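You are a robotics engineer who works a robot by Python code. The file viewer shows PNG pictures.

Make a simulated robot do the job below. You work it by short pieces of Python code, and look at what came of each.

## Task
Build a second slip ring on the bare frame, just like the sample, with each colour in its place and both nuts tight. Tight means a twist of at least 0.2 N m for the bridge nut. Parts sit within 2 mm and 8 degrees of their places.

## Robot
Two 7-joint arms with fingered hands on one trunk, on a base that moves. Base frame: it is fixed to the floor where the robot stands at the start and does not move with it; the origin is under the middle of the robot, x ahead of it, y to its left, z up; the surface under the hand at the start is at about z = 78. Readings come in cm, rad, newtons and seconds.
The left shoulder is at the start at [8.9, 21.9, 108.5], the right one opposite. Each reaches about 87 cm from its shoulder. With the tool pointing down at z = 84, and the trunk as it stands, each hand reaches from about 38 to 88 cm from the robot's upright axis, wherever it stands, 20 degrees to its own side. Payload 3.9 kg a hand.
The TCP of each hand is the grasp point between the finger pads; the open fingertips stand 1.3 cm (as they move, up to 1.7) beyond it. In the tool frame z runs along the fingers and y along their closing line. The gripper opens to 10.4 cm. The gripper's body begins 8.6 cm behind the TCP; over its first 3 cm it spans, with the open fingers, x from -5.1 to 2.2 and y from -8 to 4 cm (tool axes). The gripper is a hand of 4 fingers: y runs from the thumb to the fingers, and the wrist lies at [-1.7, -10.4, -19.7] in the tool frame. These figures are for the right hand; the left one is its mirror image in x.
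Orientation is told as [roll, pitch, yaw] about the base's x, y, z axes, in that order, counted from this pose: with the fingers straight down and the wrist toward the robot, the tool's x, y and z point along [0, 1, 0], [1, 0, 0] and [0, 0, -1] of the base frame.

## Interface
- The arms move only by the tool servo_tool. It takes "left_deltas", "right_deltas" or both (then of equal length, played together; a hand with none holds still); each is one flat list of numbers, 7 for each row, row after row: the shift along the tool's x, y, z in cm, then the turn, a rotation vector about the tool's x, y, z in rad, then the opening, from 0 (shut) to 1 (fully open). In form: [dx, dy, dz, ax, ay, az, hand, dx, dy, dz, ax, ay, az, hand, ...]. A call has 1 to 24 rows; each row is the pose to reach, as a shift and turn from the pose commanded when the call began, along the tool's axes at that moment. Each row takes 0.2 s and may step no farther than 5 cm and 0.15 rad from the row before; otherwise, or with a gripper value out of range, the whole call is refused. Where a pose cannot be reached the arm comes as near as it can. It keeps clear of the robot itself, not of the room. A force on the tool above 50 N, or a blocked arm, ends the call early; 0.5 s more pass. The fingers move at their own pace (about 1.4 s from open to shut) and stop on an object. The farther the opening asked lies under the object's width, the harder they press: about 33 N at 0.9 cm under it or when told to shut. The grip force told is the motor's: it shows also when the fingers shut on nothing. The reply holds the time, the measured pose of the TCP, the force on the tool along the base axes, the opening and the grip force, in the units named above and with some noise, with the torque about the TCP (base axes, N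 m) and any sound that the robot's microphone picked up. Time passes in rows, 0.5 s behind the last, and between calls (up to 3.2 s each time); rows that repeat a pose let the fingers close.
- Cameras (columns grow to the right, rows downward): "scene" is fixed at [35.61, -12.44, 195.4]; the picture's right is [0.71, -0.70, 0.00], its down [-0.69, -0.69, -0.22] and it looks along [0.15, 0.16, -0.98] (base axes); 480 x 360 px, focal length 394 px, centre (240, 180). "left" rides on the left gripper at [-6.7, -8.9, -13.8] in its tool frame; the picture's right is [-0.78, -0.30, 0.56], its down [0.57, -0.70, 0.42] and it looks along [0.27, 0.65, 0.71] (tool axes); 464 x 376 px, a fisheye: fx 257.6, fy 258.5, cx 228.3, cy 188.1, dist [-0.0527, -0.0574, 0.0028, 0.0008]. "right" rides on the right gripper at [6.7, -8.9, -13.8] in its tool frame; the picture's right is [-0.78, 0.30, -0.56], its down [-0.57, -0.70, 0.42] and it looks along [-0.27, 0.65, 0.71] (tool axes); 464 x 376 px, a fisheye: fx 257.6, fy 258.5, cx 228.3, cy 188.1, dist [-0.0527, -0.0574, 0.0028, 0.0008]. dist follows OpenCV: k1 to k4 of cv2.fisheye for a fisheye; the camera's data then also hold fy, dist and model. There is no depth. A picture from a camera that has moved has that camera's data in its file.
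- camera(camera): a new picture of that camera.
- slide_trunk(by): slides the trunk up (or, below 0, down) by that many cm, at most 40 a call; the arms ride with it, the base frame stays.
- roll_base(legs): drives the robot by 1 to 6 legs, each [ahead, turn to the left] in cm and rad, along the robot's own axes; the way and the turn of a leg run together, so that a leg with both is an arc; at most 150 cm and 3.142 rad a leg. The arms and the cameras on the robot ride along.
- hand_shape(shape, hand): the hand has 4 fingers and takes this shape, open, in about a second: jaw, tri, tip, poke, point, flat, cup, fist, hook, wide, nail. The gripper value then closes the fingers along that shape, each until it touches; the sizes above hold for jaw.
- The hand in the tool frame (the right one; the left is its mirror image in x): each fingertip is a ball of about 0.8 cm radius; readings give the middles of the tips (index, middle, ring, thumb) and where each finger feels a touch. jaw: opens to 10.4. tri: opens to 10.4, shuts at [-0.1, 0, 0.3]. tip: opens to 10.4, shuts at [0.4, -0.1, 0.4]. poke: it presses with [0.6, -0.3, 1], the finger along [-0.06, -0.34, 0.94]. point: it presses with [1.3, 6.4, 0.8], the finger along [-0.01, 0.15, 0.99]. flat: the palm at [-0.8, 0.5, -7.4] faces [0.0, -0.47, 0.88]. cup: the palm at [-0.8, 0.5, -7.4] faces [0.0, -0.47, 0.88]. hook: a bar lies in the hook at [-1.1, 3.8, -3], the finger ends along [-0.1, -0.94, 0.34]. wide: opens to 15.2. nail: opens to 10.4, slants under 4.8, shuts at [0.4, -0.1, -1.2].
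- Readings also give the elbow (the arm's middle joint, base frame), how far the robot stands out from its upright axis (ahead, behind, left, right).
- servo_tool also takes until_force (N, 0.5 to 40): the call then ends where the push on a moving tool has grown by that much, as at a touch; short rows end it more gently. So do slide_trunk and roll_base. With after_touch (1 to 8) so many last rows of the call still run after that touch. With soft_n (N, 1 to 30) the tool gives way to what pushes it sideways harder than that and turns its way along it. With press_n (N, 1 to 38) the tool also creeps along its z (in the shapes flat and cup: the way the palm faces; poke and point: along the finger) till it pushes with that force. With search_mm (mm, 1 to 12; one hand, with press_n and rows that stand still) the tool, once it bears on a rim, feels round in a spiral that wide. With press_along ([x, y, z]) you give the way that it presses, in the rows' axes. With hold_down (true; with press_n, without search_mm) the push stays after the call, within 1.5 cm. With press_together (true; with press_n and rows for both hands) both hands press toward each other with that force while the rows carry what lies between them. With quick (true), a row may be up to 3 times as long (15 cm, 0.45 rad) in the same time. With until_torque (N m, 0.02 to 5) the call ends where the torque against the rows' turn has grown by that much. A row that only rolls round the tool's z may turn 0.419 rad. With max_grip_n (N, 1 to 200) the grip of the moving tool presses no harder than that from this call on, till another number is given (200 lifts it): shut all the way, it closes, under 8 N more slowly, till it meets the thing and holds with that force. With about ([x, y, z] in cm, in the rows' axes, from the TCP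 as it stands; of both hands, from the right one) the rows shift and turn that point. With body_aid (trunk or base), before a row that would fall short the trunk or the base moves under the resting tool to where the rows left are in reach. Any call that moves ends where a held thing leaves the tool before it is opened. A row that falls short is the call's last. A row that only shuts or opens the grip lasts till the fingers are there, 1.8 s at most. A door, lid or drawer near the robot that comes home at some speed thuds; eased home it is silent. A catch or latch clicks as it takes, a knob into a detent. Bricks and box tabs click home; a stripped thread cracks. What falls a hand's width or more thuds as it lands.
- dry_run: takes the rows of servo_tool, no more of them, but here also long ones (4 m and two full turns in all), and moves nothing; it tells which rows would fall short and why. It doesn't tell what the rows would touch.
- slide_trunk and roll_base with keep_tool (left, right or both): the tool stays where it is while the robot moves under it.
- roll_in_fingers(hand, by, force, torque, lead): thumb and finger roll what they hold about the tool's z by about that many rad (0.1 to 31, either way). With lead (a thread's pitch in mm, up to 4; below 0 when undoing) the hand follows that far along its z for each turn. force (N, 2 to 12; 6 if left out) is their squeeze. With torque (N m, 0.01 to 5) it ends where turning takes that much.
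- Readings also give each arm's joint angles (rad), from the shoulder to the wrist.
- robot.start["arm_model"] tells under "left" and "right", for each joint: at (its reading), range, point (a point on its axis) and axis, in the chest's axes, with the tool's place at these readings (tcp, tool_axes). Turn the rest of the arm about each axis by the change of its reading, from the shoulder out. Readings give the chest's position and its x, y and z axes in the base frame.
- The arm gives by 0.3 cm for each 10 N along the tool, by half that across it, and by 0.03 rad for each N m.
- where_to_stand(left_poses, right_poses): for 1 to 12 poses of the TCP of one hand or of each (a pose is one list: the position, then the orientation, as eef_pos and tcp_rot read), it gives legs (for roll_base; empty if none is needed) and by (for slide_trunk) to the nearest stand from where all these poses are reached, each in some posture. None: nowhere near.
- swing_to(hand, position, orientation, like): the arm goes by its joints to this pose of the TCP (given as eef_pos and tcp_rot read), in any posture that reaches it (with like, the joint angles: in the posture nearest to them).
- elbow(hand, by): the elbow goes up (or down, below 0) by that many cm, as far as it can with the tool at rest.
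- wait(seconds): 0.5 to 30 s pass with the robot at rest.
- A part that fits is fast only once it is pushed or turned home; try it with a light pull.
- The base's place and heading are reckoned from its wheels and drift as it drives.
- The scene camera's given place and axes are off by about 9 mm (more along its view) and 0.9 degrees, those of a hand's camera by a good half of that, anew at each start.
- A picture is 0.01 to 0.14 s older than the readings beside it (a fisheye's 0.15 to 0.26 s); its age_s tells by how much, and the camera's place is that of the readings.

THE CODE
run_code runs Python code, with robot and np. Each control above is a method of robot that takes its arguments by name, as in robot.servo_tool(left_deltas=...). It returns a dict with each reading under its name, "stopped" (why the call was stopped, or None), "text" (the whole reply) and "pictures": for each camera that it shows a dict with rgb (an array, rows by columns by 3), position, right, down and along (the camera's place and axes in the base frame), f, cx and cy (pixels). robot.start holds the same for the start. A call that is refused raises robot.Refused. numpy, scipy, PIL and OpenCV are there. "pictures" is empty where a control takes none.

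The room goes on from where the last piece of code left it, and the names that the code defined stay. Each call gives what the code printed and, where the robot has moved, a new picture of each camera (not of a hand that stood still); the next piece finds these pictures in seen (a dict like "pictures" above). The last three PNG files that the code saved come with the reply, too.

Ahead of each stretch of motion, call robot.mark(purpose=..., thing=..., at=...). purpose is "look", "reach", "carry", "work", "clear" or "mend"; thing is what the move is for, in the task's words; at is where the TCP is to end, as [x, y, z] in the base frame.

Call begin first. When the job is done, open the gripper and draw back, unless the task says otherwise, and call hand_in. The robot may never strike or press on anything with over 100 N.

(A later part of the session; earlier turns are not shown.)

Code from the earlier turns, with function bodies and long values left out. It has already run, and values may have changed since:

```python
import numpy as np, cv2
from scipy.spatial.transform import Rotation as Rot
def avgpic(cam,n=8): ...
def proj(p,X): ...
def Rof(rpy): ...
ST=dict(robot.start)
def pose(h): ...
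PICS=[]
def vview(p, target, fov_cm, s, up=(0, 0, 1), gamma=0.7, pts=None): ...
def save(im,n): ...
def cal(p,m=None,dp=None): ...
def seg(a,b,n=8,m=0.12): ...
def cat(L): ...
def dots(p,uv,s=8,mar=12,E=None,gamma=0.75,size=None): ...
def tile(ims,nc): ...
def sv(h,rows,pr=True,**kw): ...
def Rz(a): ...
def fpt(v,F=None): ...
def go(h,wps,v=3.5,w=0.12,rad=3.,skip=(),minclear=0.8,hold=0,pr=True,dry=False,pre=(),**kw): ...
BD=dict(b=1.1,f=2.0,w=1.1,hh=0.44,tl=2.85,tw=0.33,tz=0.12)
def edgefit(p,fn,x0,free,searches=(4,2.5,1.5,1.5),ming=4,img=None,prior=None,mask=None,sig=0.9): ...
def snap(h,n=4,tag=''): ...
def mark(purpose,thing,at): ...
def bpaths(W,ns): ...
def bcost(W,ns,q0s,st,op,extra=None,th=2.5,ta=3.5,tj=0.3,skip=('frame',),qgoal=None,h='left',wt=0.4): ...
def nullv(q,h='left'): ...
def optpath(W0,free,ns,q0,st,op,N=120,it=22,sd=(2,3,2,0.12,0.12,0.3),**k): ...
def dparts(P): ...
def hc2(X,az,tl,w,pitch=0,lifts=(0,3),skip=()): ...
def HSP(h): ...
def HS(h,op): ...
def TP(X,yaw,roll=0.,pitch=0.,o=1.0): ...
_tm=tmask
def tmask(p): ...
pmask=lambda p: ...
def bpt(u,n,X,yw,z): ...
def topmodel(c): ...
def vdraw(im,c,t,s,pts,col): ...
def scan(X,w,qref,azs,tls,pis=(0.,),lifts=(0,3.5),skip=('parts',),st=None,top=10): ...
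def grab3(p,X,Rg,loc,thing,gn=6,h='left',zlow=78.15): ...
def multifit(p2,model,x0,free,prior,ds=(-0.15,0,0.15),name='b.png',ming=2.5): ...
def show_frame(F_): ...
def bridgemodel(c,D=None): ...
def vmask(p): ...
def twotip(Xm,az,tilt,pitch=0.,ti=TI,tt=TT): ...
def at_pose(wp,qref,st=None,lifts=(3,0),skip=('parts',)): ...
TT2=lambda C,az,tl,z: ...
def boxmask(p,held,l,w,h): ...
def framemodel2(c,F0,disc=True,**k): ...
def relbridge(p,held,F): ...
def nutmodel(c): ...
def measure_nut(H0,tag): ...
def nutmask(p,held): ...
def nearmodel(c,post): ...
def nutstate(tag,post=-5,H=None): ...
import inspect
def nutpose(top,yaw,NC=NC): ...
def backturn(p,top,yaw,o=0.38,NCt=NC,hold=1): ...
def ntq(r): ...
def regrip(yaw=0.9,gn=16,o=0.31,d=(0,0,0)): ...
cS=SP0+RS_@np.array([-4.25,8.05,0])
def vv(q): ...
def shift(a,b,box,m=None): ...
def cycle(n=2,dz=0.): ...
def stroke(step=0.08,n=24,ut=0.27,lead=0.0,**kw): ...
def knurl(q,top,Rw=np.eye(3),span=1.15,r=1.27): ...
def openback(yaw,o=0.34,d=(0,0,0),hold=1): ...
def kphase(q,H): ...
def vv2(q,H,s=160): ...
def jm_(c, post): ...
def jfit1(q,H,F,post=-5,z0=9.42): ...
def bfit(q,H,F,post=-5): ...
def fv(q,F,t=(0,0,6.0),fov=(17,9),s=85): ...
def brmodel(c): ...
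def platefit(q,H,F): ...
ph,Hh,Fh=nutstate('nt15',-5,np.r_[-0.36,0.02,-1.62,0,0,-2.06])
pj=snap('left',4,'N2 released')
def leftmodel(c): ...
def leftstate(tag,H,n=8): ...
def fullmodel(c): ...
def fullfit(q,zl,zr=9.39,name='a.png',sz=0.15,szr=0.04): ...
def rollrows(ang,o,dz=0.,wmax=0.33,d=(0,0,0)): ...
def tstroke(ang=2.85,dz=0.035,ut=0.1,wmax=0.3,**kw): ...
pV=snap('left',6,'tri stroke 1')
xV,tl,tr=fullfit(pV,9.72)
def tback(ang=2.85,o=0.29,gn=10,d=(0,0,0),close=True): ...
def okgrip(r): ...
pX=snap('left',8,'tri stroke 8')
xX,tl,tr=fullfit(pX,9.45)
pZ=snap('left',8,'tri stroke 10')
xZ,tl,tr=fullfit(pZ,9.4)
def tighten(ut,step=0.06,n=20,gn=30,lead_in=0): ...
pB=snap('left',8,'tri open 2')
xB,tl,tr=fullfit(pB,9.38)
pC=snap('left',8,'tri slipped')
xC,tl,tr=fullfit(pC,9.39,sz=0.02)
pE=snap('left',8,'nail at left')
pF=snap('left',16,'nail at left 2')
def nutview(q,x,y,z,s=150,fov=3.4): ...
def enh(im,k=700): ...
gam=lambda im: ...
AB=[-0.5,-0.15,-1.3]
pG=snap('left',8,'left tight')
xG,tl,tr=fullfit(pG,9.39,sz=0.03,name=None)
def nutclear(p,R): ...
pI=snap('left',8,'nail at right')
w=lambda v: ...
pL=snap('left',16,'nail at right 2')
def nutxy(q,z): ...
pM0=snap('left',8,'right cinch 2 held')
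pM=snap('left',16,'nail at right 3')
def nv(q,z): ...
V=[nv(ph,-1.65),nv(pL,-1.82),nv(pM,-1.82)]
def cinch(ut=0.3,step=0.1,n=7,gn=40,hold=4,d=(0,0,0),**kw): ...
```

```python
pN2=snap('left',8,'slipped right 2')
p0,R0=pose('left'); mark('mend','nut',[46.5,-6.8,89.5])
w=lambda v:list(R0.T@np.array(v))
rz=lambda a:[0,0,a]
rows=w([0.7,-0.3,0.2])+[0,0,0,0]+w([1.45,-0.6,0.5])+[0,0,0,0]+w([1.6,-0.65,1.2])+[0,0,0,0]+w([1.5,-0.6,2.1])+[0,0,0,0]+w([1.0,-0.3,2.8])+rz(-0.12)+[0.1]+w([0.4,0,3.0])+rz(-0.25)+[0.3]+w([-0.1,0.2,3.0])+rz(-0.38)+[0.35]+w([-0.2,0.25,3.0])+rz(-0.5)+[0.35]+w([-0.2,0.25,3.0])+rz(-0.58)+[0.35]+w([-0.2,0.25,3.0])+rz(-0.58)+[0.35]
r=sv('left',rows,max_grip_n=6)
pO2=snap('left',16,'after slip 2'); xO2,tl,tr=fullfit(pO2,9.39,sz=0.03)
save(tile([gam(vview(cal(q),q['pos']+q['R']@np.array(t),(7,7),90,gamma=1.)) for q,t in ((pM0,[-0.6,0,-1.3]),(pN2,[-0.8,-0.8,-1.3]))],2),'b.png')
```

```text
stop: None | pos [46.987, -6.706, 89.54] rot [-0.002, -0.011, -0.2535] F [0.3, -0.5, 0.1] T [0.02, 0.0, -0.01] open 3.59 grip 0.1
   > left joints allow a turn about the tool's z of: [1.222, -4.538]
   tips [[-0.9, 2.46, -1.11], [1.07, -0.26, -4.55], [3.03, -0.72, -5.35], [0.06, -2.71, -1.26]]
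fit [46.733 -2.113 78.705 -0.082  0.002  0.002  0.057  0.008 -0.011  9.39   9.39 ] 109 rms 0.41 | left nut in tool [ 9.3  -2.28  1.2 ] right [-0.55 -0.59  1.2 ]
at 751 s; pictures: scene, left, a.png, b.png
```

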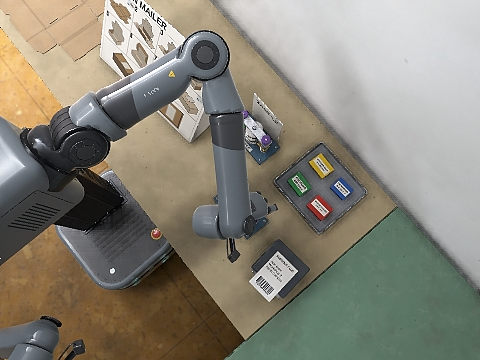

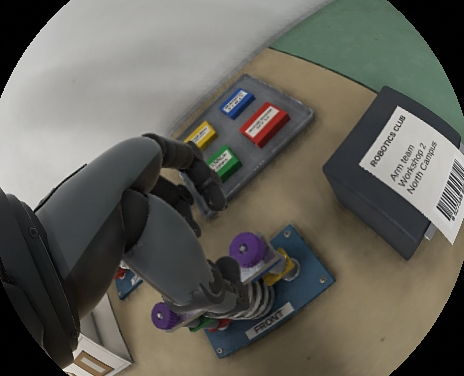

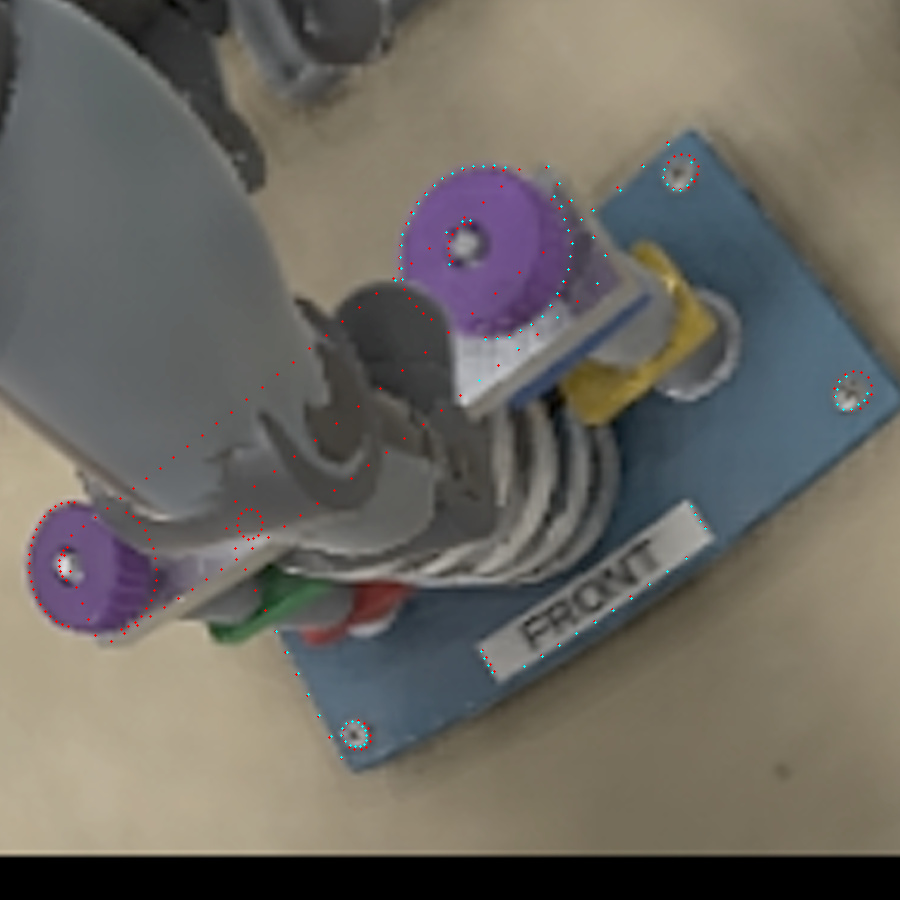

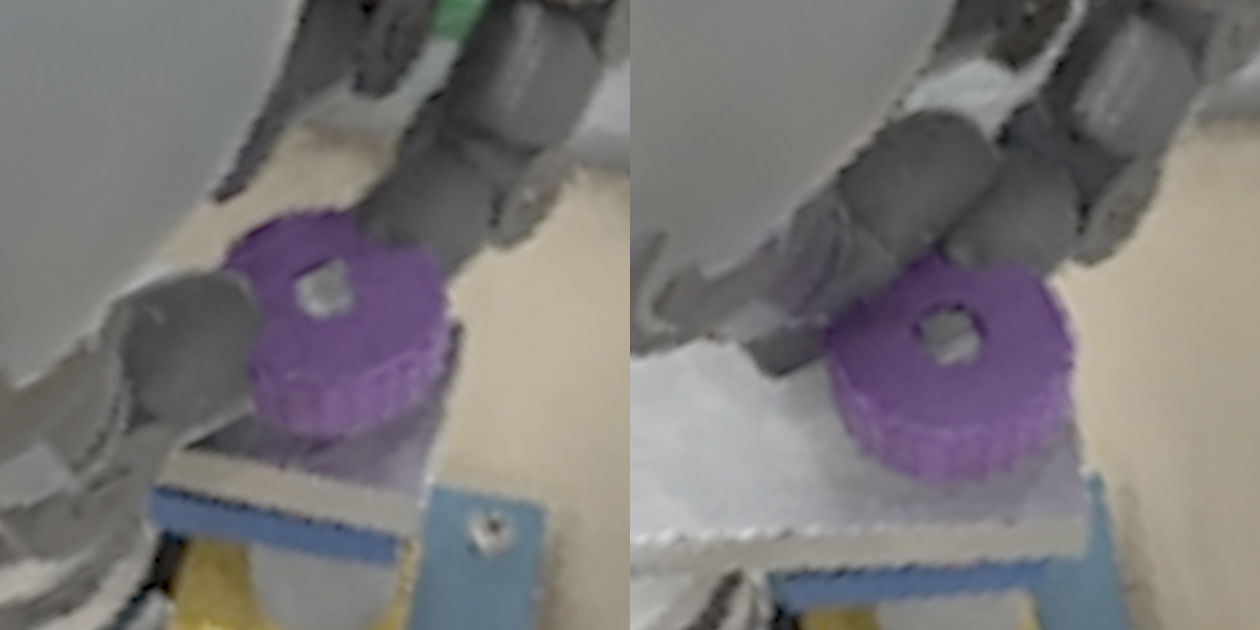

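```python
d=tr-np.array([-0.35,0.0,-1.68]); print(d)
mark('mend','nut',pose('left')[0]+pose('left')[1]@d)
rows=[]
for a in (0.12,0.35,0.62,0.85,0.97,1,1): rows+=[d[0]*min(1,3.2*a),d[1]*min(1,3.2*a),d[2]*a,0,0,0,0.34]
r=sv('left',rows)
pP2=snap('left',16,'nail at right 4'); xP2,tl,tr=fullfit(pP2,9.39,sz=0.03,name=None)
xh,tlh,trh=fullfit(ph,9.39,sz=0.03,name=None)
print('now',nutxy(pP2,-1.7),pP2['read'][2],pP2['pos'][2].round(2),'| success pose',nutxy(ph,-1.7),ph['read'][2],ph['pos'][2].round(2))
print([kphase(q,np.r_[nutxy(q,z),z]) for q,z in ((ph,-1.65),(pL,-1.82),(pM,-1.75),(pP2,-1.7))])
```

```text
[-0.2018416  -0.5917722   2.88142498]
stop: None | pos [46.489, -6.834, 86.56] rot [-0.001, -0.011, -0.2535] F [0.6, 0.8, 0.8] T [0.0, 0.0, -0.04] open 3.59 grip 0.0
   > left joints allow a turn about the tool's z of: [1.222, -4.538]
   tips [[-0.9, 2.46, -1.11], [1.07, -0.26, -4.55], [3.03, -0.72, -5.35], [0.06, -2.71, -1.26]]
fit [46.823 -2.157 78.827 -0.083  0.001  0.001  0.018 -0.002 -0.029  9.404  9.39 ] 98 rms 0.38 | left nut in tool [ 9.54 -1.73 -1.67] right [-0.32 -0.05 -1.69]
fit [46.855 -2.188 78.763 -0.083  0.002  0.002  0.063  0.034 -0.007  9.389  9.39 ] 107 rms 0.42 | left nut in tool [ 9.48 -1.66 -1.58] right [-0.37  0.03 -1.63]
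now [-0.288 -0.05 ] 86.56 86.54 | success pose [-0.412 -0.02 ] 86.62 86.53
[(0.07, 0.021), (0.28, 0.026), (0.19, 0.025), (0.07, 0.018)]
at 753 s; pictures: scene, left
```

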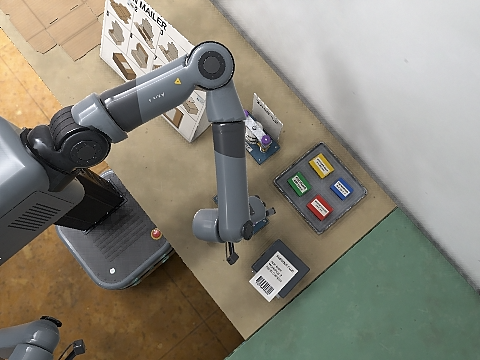

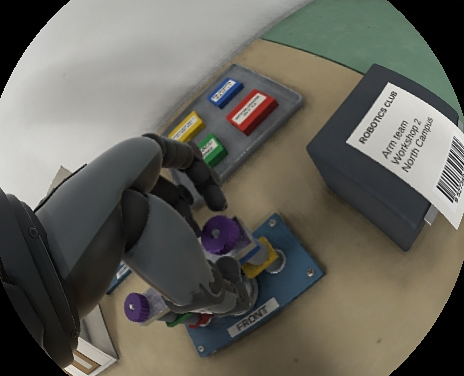

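```python
mark('work','nut',pose('left')[0])
AB=[-0.45,-0.15,-1.3]
r=cinch(0.24,0.08,4,hold=7,d=(0.05,-0.07,0.02),until_force=10)
```

```text
stop: stopped in row 10 (left hand): the torque grew by the amount asked; the commanded pose is now the measured one | pos [46.294, -7.108, 86.54] rot [0.003, -0.01, -0.3795] F [-3.0, -2.9, -0.1] T [0.04, -0.08, 0.03] open 1.55 grip 33.0
   > left_touch: [[-0.59, 1.09, -1.25], -, -, [-0.01, -1.31, -1.39]]
   > left joints allow a turn about the tool's z of: [1.222, -4.712]
   > stopped in row 10 (left hand): the torque grew by the amount asked; the commanded pose is now the measured one
   tips [[-0.79, 1.4, -1.29], [1.1, -0.27, -5.82], [2.96, -0.5, -6.38], [-0.02, -1.51, -1.42]]
t 756.5 turned 0.13 torque 0.032
at 757 s; pictures: scene, left
```

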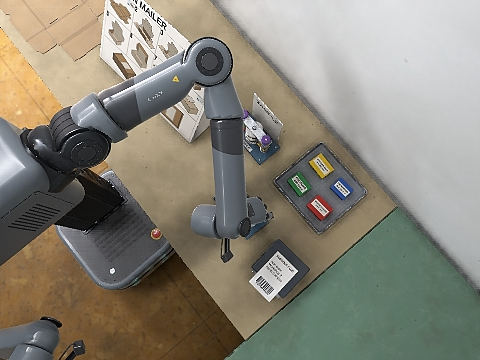

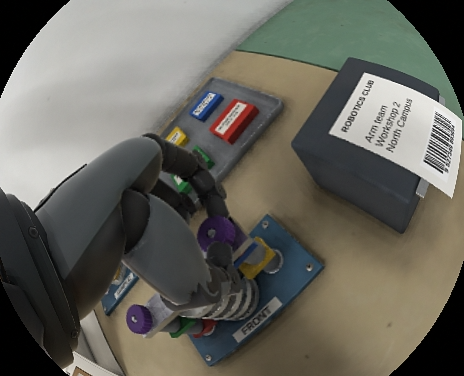

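```python
p0,R0=pose('left'); mark('clear','nut',pP2['read'])
Fw=np.array(ST['left_contact_force']); pc_=p0-np.r_[Fw[:2],0]/15.
dR=Rot.from_matrix(R0.T@Rof([-0.001,-0.011,-0.2535])).as_rotvec(); d=R0.T@(pP2['read']-pc_); print(d,dR)
r=sv('left',[0,0,0,0,0,0,0.35]+[*(d*0.7),*(dR*0.7),0.35]+[*d,*dR,0.35]*2,max_grip_n=6)
pQ2=snap('left',16,'right checked')
print(nutxy(pQ2,-1.7),nutxy(pP2,-1.7))
print([kphase(q,np.r_[nutxy(q,z),z]) for q,z in ((ph,-1.65),(pP2,-1.7),(pQ2,-1.7))])
V=[nv(ph,-1.65),nv(pP2,-1.7),nv(pQ2,-1.7)]
save(tile([enh(v) for v in V]+[gam(v) for v in V],3),'a.png')
```

```text
[ 0.07313566 -0.03432598 -0.02012496] [-0.00087268 -0.00267173 -0.12599402]
stop: None | pos [46.548, -6.743, 86.54] rot [0.003, -0.009, -0.2545] F [-0.1, 0.7, -0.3] T [0.03, 0.06, 0.03] open 3.65 grip 0.0
   > left joints allow a turn about the tool's z of: [1.222, -4.538]
   tips [[-0.84, 2.58, -1.17], [1.08, -0.38, -4.68], [2.98, -0.75, -5.43], [0.04, -2.66, -1.26]]
[-0.345  0.018] [-0.288 -0.05 ]
[(0.07, 0.021), (0.07, 0.018), (0.04, 0.029)]
at 759 s; pictures: scene, left, a.png
```

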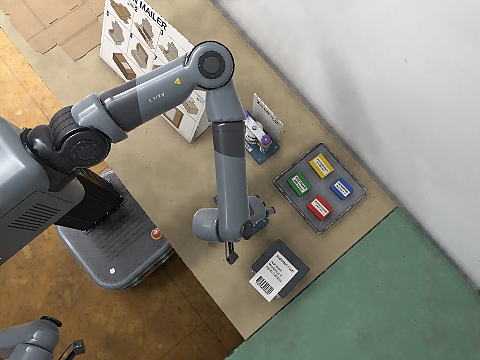

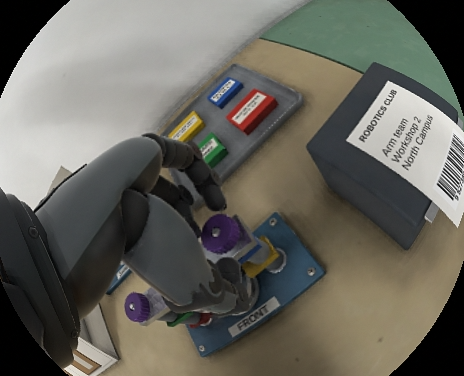

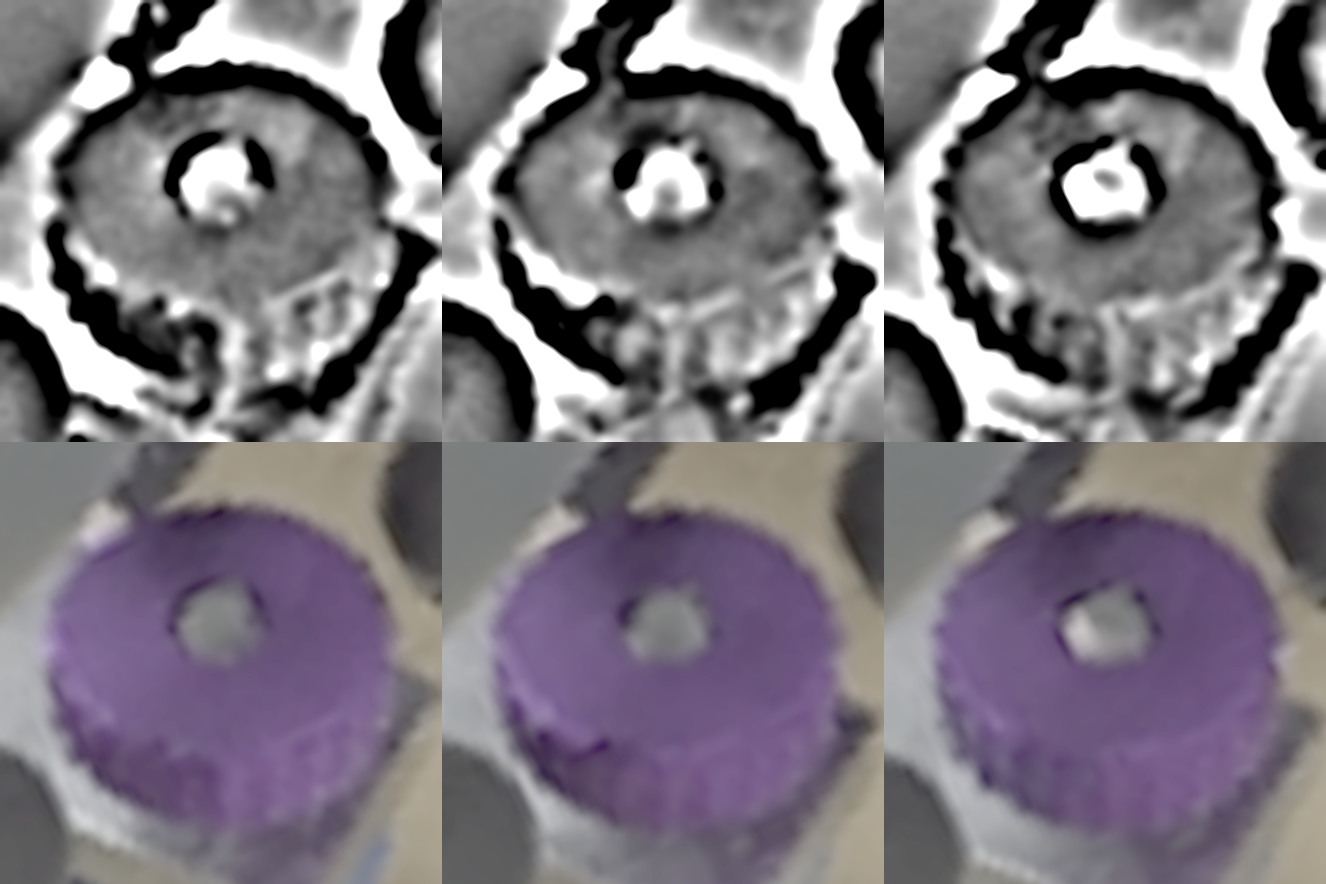

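```python
p0,R0=pose('left'); pf_=np.array([33.,3.,97.]); Rf_=Rof([0,0,-0.1])
mark('clear','nut',pf_)
r=go('left',[(p0+[0,0,5.0],R0,0.4),(np.array([41.,-3.,95.]),Rof([0,0,-0.2]),0.8),(pf_,Rf_,1.0)],v=3.0,w=0.1,rad=2.,skip=('frame','posts'),minclear=0.8,pre=(0.7,1.8),hold=1)
pZ2=snap('left',16,'final')
xZ2,tl,tr=fullfit(pZ2,9.39,sz=0.1,szr=0.1,name=None)
a=vview(cal(pZ2),fpt([0,0,4.5],xZ2[:4]),(19,14),62,gamma=0.6); b=vview(cal(pZ2),[cS[0],cS[1],83.4],(19,14),62,gamma=0.6)
save(a,'a.png'); save(b,'b.png')
```

```text
plan         n12 err 0.00 jm 0.02(j6) step 0.18 hand {} arm {} self 12 [ 1.04  1.5  -1.14  2.48 -1.89  1.99 -0.42] [ 55.  12. 124.]
stop: None | pos [32.905, 3.009, 96.86] rot [-0.002, -0.005, -0.0965] F [0.1, 0.5, 0.2] T [0.01, 0.0, -0.01] open 9.93 grip 0.1
   > left joints allow a turn about the tool's z of: [0.0, -3.84]
fit [46.927 -2.196 78.831 -0.083  0.002 -0.002  0.023 -0.006 -0.027  9.367  9.419] 194 rms 0.38 | left nut in tool [ 1.08 14.24  8.71] right [-8.91 14.38  8.74]
at 762 s; pictures: scene, left, a.png, b.png
```

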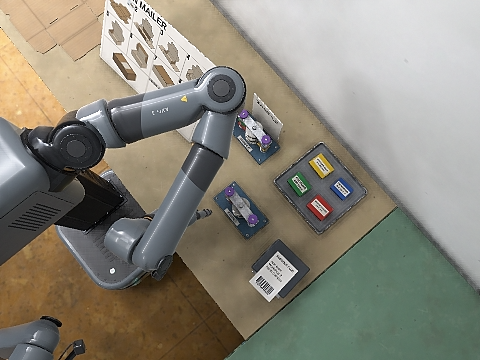

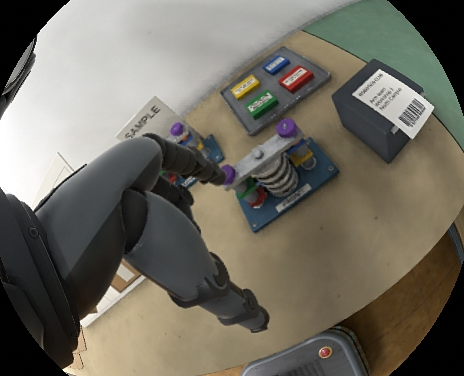

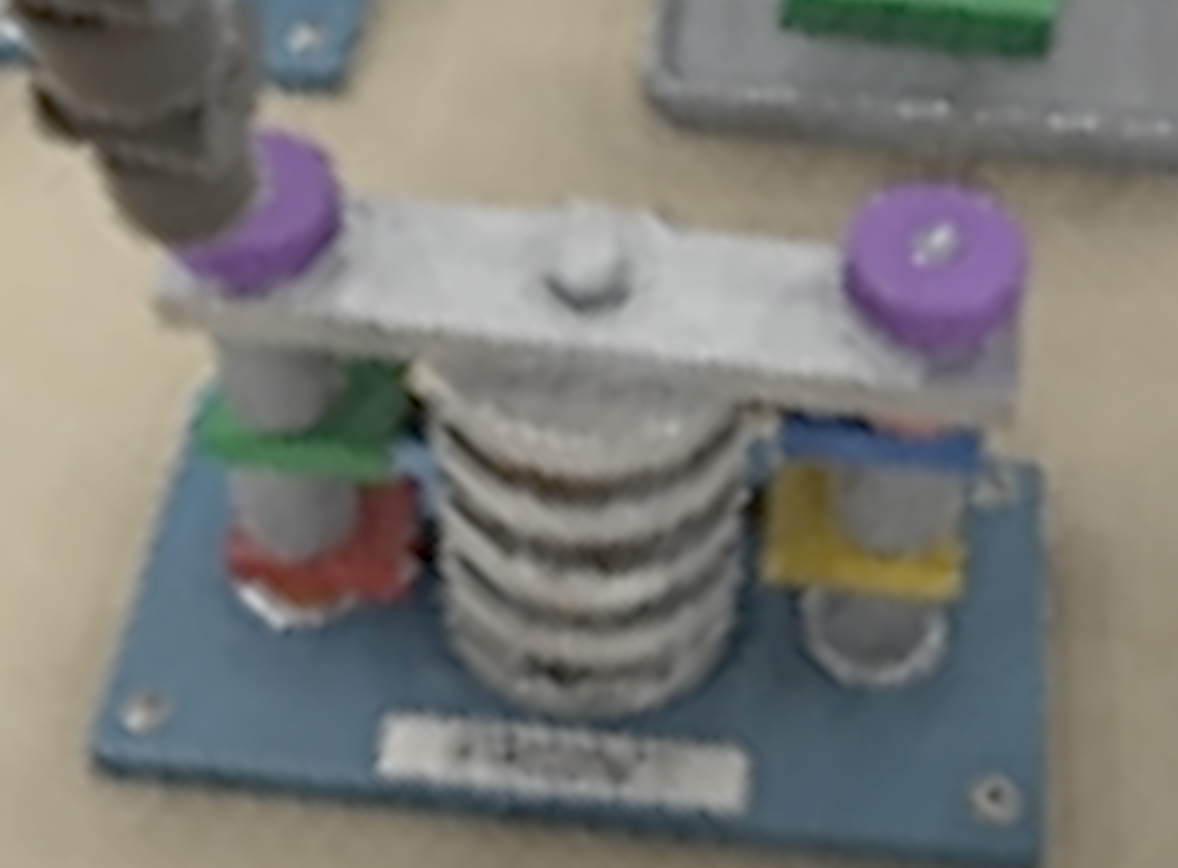

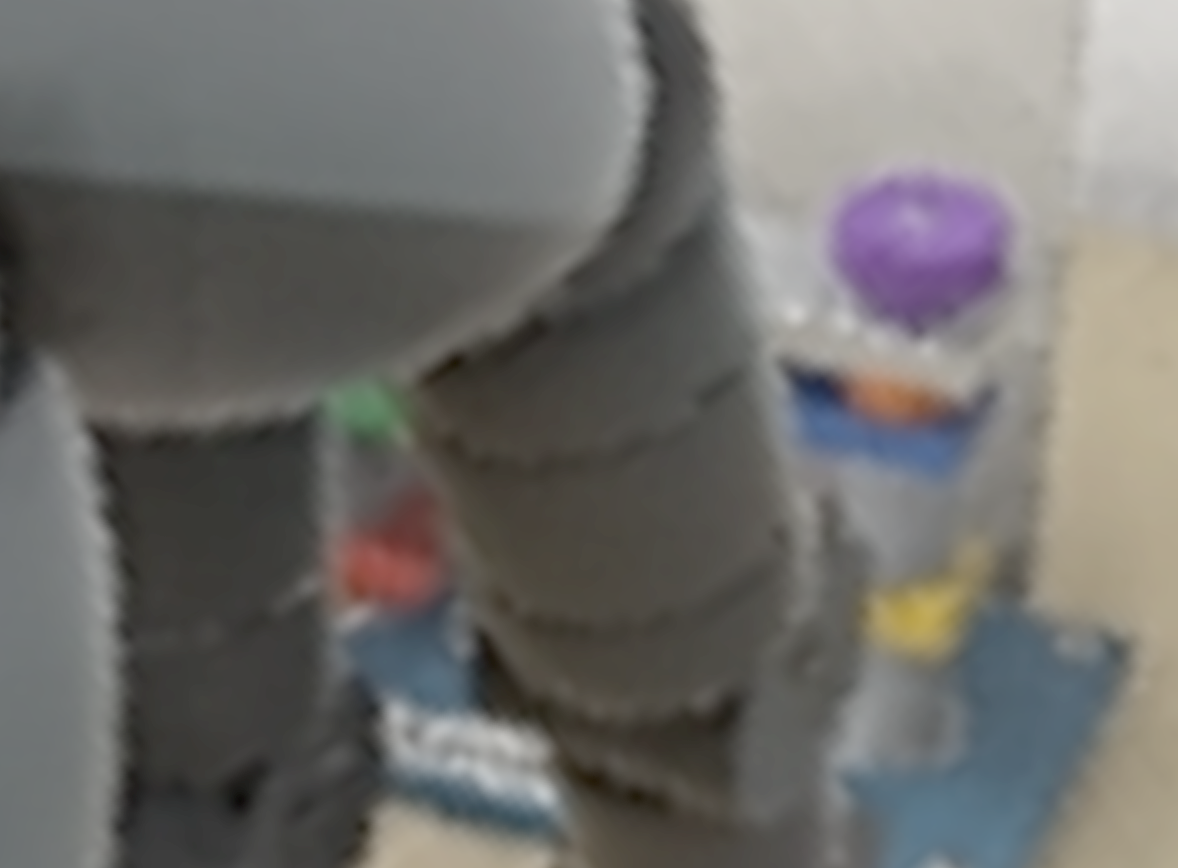

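```python
print(BD); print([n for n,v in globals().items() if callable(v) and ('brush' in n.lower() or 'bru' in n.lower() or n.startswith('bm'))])
def ortho(q,F,y0,z,s=90,W=5.6,H=5.0):
    U,V=np.meshgrid((np.arange(int(W*s))-W*s/2)/s,(np.arange(int(H*s))-H*s/2)/s)
    X=fpt(np.c_[-V.ravel(),y0-U.ravel(),np.full(U.size,z)],F); uv=proj(cal(q),X).astype(np.float32)
    im=gam(cv2.remap(q['rgb'],uv[:,0].reshape(U.shape),uv[:,1].reshape(U.shape),cv2.INTER_CUBIC))
    return im
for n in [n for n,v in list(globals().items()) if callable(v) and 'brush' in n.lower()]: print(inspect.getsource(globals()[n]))
```

```text
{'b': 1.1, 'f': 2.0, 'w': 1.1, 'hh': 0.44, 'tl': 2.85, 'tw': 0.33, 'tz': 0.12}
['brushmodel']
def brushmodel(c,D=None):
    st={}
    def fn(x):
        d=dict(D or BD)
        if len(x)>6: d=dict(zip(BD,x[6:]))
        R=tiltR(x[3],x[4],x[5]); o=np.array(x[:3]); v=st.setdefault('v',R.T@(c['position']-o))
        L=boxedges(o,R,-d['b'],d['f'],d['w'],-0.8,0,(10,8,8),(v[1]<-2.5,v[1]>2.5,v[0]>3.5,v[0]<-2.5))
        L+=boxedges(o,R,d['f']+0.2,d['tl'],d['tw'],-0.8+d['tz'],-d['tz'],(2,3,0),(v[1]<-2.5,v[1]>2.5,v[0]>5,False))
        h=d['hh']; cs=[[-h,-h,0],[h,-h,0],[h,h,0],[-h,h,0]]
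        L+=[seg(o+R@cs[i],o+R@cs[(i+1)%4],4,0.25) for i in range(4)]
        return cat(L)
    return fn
at 762 s; pictures: none, as the robot has not moved
```

```python
def sidemodel(c,F,post):
    v=(c['position']-F[:3])@Rz(F[3]); s=np.sign(v[0]); sg=-np.sign(post)
    def fn(x):
        R=Rz(x[3]); o=np.array([x[0],post+x[1],x[2]])
        P_=lambda a,b,z:o+R@np.array([a,sg*b,z])
        L=[seg(P_(s*1.1,-1.1,0),P_(s*1.1,2.0,0),16,0.08),seg(P_(s*1.1,-1.1,-0.8),P_(s*1.1,2.0,-0.8),16,0.08),seg(P_(s*1.1,2.0,0),P_(-s*0.2,2.0,0),6)]
        X,T=cat(L); return fpt(X,F),T@Rz(F[3]).T
    return fn
BRS={'red':(5,1.6),'yellow':(-5,3.2),'green':(5,4.8),'blue':(-5,6.4)}
SETS=[('pV',pV,xV),('pX',pX,xX),('pZ',pZ,xZ),('pB',pB,xB),('pC',pC,xC),('pG',pG,xG),('final',pZ2,xZ2)]
ims=[]
for nm,(post,z) in BRS.items():
    for pn,q,x in SETS:
        F=np.r_[x[:3],-0.082]; c=cal(q); best=None
        for a0 in (-0.12,0,0.12):
            for dz in (0,0.2):
                xx,j=edgefit(c,sidemodel(c,F,post),np.r_[0,0,z+dz,a0],range(4),searches=(2,1.5,1.2),prior=(0.05,0.05,0.2,0.3),mask=_tm(q),ming=3)
                if best is None or j['ok'].sum()>best[0]: best=(j['ok'].sum(),xx,j)
        n_,xx,j=best; print(nm,pn,xx.round(2),'deg %.1f'%np.degrees(xx[3]),n_,'sd %.1f'%np.degrees(j['sd'][3]) if j['sd'] is not None else '')
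        ims.append(dots(c,j['uv'],size=220,mar=8,E=j['E'],gamma=0.6))
save(tile(ims,7),'a.png')
```

```text
red pV [-0.02  0.03  1.7  -0.07] deg -4.0 21 sd 1.9
red pX [-0.   -0.    1.79 -0.  ] deg -0.2 22 sd 1.9
red pZ [ 0.    0.02  1.62 -0.02] deg -0.9 26 sd 1.6
red pB [ 0.01 -0.01  1.51 -0.03] deg -1.7 27 sd 1.5
red pC [-0.01 -0.02  1.67  0.02] deg 1.1 21 sd 2.1
red pG [ 0.03 -0.01  1.72 -0.  ] deg -0.0 24 sd 1.6
red final [-0.    0.01  1.79  0.05] deg 2.6 26 sd 3.0
yellow pV [-0.01 -0.01  3.14 -0.03] deg -1.4 37 sd 1.3
yellow pX [ 0.01 -0.04  3.34  0.01] deg 0.3 37 sd 1.3
yellow pZ [ 0.   -0.01  3.17  0.01] deg 0.5 38 sd 1.2
yellow pB [ 0.01 -0.01  3.15  0.  ] deg 0.0 38 sd 1.1
yellow pC [0.04 0.01 3.44 0.01] deg 0.8 38 sd 1.3
yellow pG [0.02 0.01 3.31 0.  ] deg 0.1 37 sd 1.1
yellow final [-0.   -0.02  3.35 -0.01] deg -0.8 35 sd 2.4
green pV [ 0.02  0.01  5.17 -0.04] deg -2.4 35 sd 1.2
green pX [ 0.   -0.    4.8   0.01] deg 0.5 37 sd 1.4
green pZ [0.02 0.02 4.85 0.  ] deg 0.2 31 sd 1.5
green pB [ 0.02  0.01  4.72 -0.01] deg -0.8 33 sd 1.2
green pC [-0.01 -0.01  4.67  0.01] deg 0.4 36 sd 1.2
green pG [ 0.02 -0.    4.89 -0.01] deg -0.5 31 sd 1.1
green final [ 0.01  0.    4.92 -0.01] deg -0.8 32 sd 2.6
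blue pV [-0.01  0.01  6.25 -0.02] deg -1.3 31 sd 1.3
blue pX [-0.01  0.    6.51  0.02] deg 0.9 30 sd 1.2
blue pZ [-0.    0.    6.37  0.02] deg 1.3 29 sd 1.5
blue pB [0.   0.01 6.35 0.01] deg 0.7 33 sd 1.1
blue pC [ 0.02 -0.    6.76  0.01] deg 0.7 32 sd 1.5
blue pG [0.02 0.02 6.53 0.05] deg 2.8 29 sd 1.3
blue final [0.01 0.01 6.48 0.01] deg 0.3 27 sd 2.7
at 762 s; pictures: a.png
```

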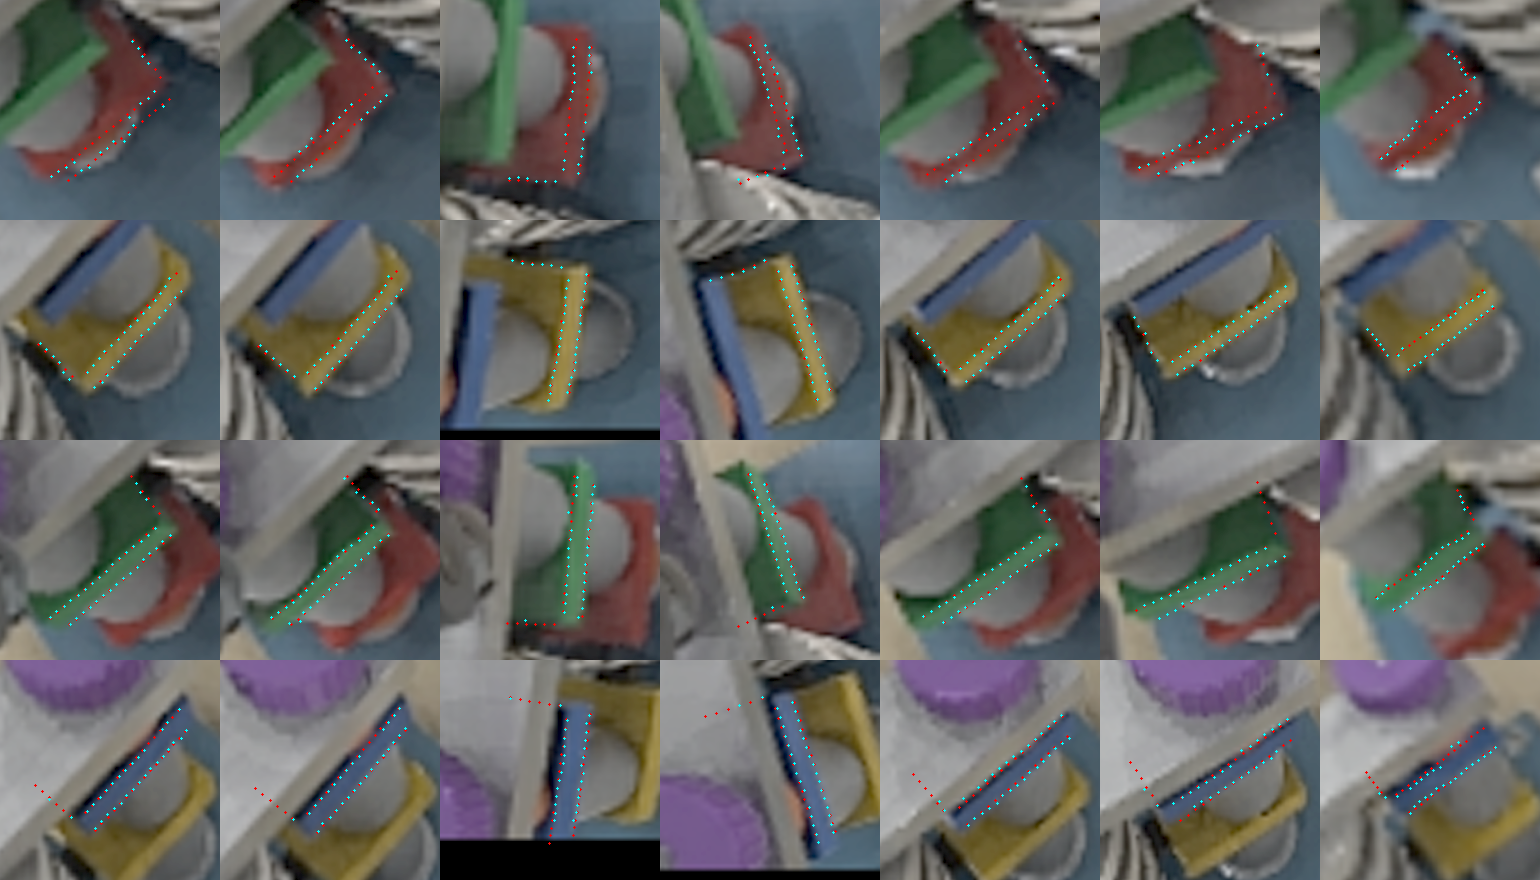

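```python
s0=robot.start['pictures']['scene']['rgb']; s1=avgpic('scene',6)['rgb']
cr=lambda im:cv2.resize(im[60:340,150:400],None,fx=3,fy=3,interpolation=cv2.INTER_CUBIC)
save(np.concatenate([cr(s0),cr(s1)],1),'a.png')
save(np.concatenate([vview(cal(PICS[63]),[cS[0],cS[1],83.4],(17,13),44,gamma=0.7),vview(cal(pZ2),fpt([0,0,4.5],xZ2[:4]),(17,13),44,gamma=0.6)],1),'b.png')
```

```text
at 762 s; pictures: a.png, b.png
```

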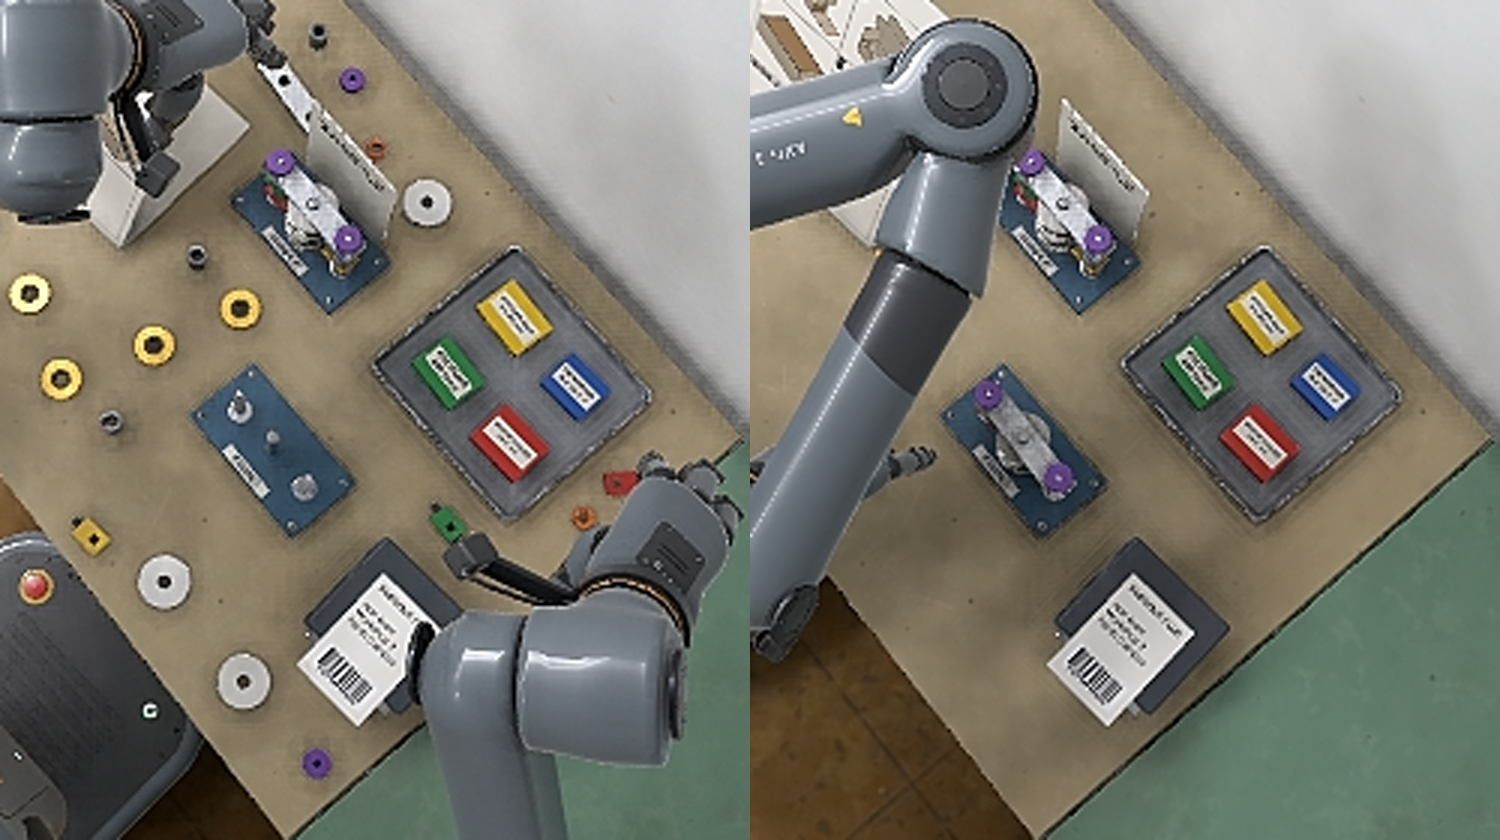

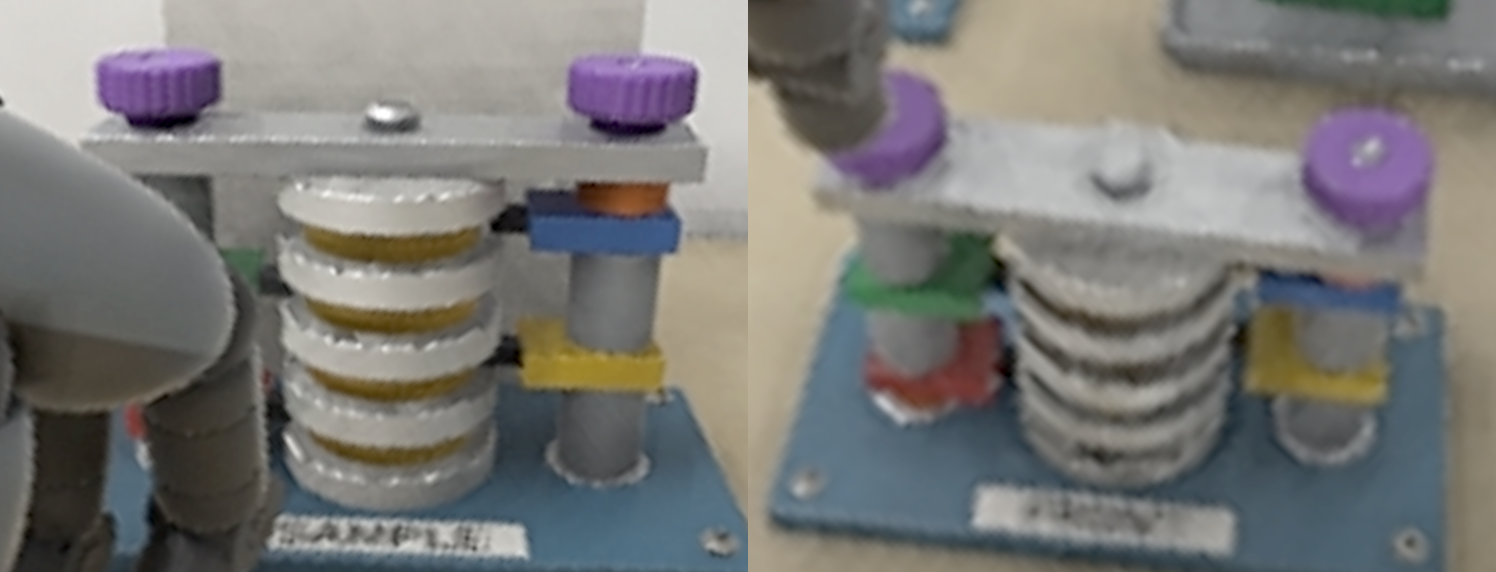

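Request:
hand_in()

```text
Handed in.
```

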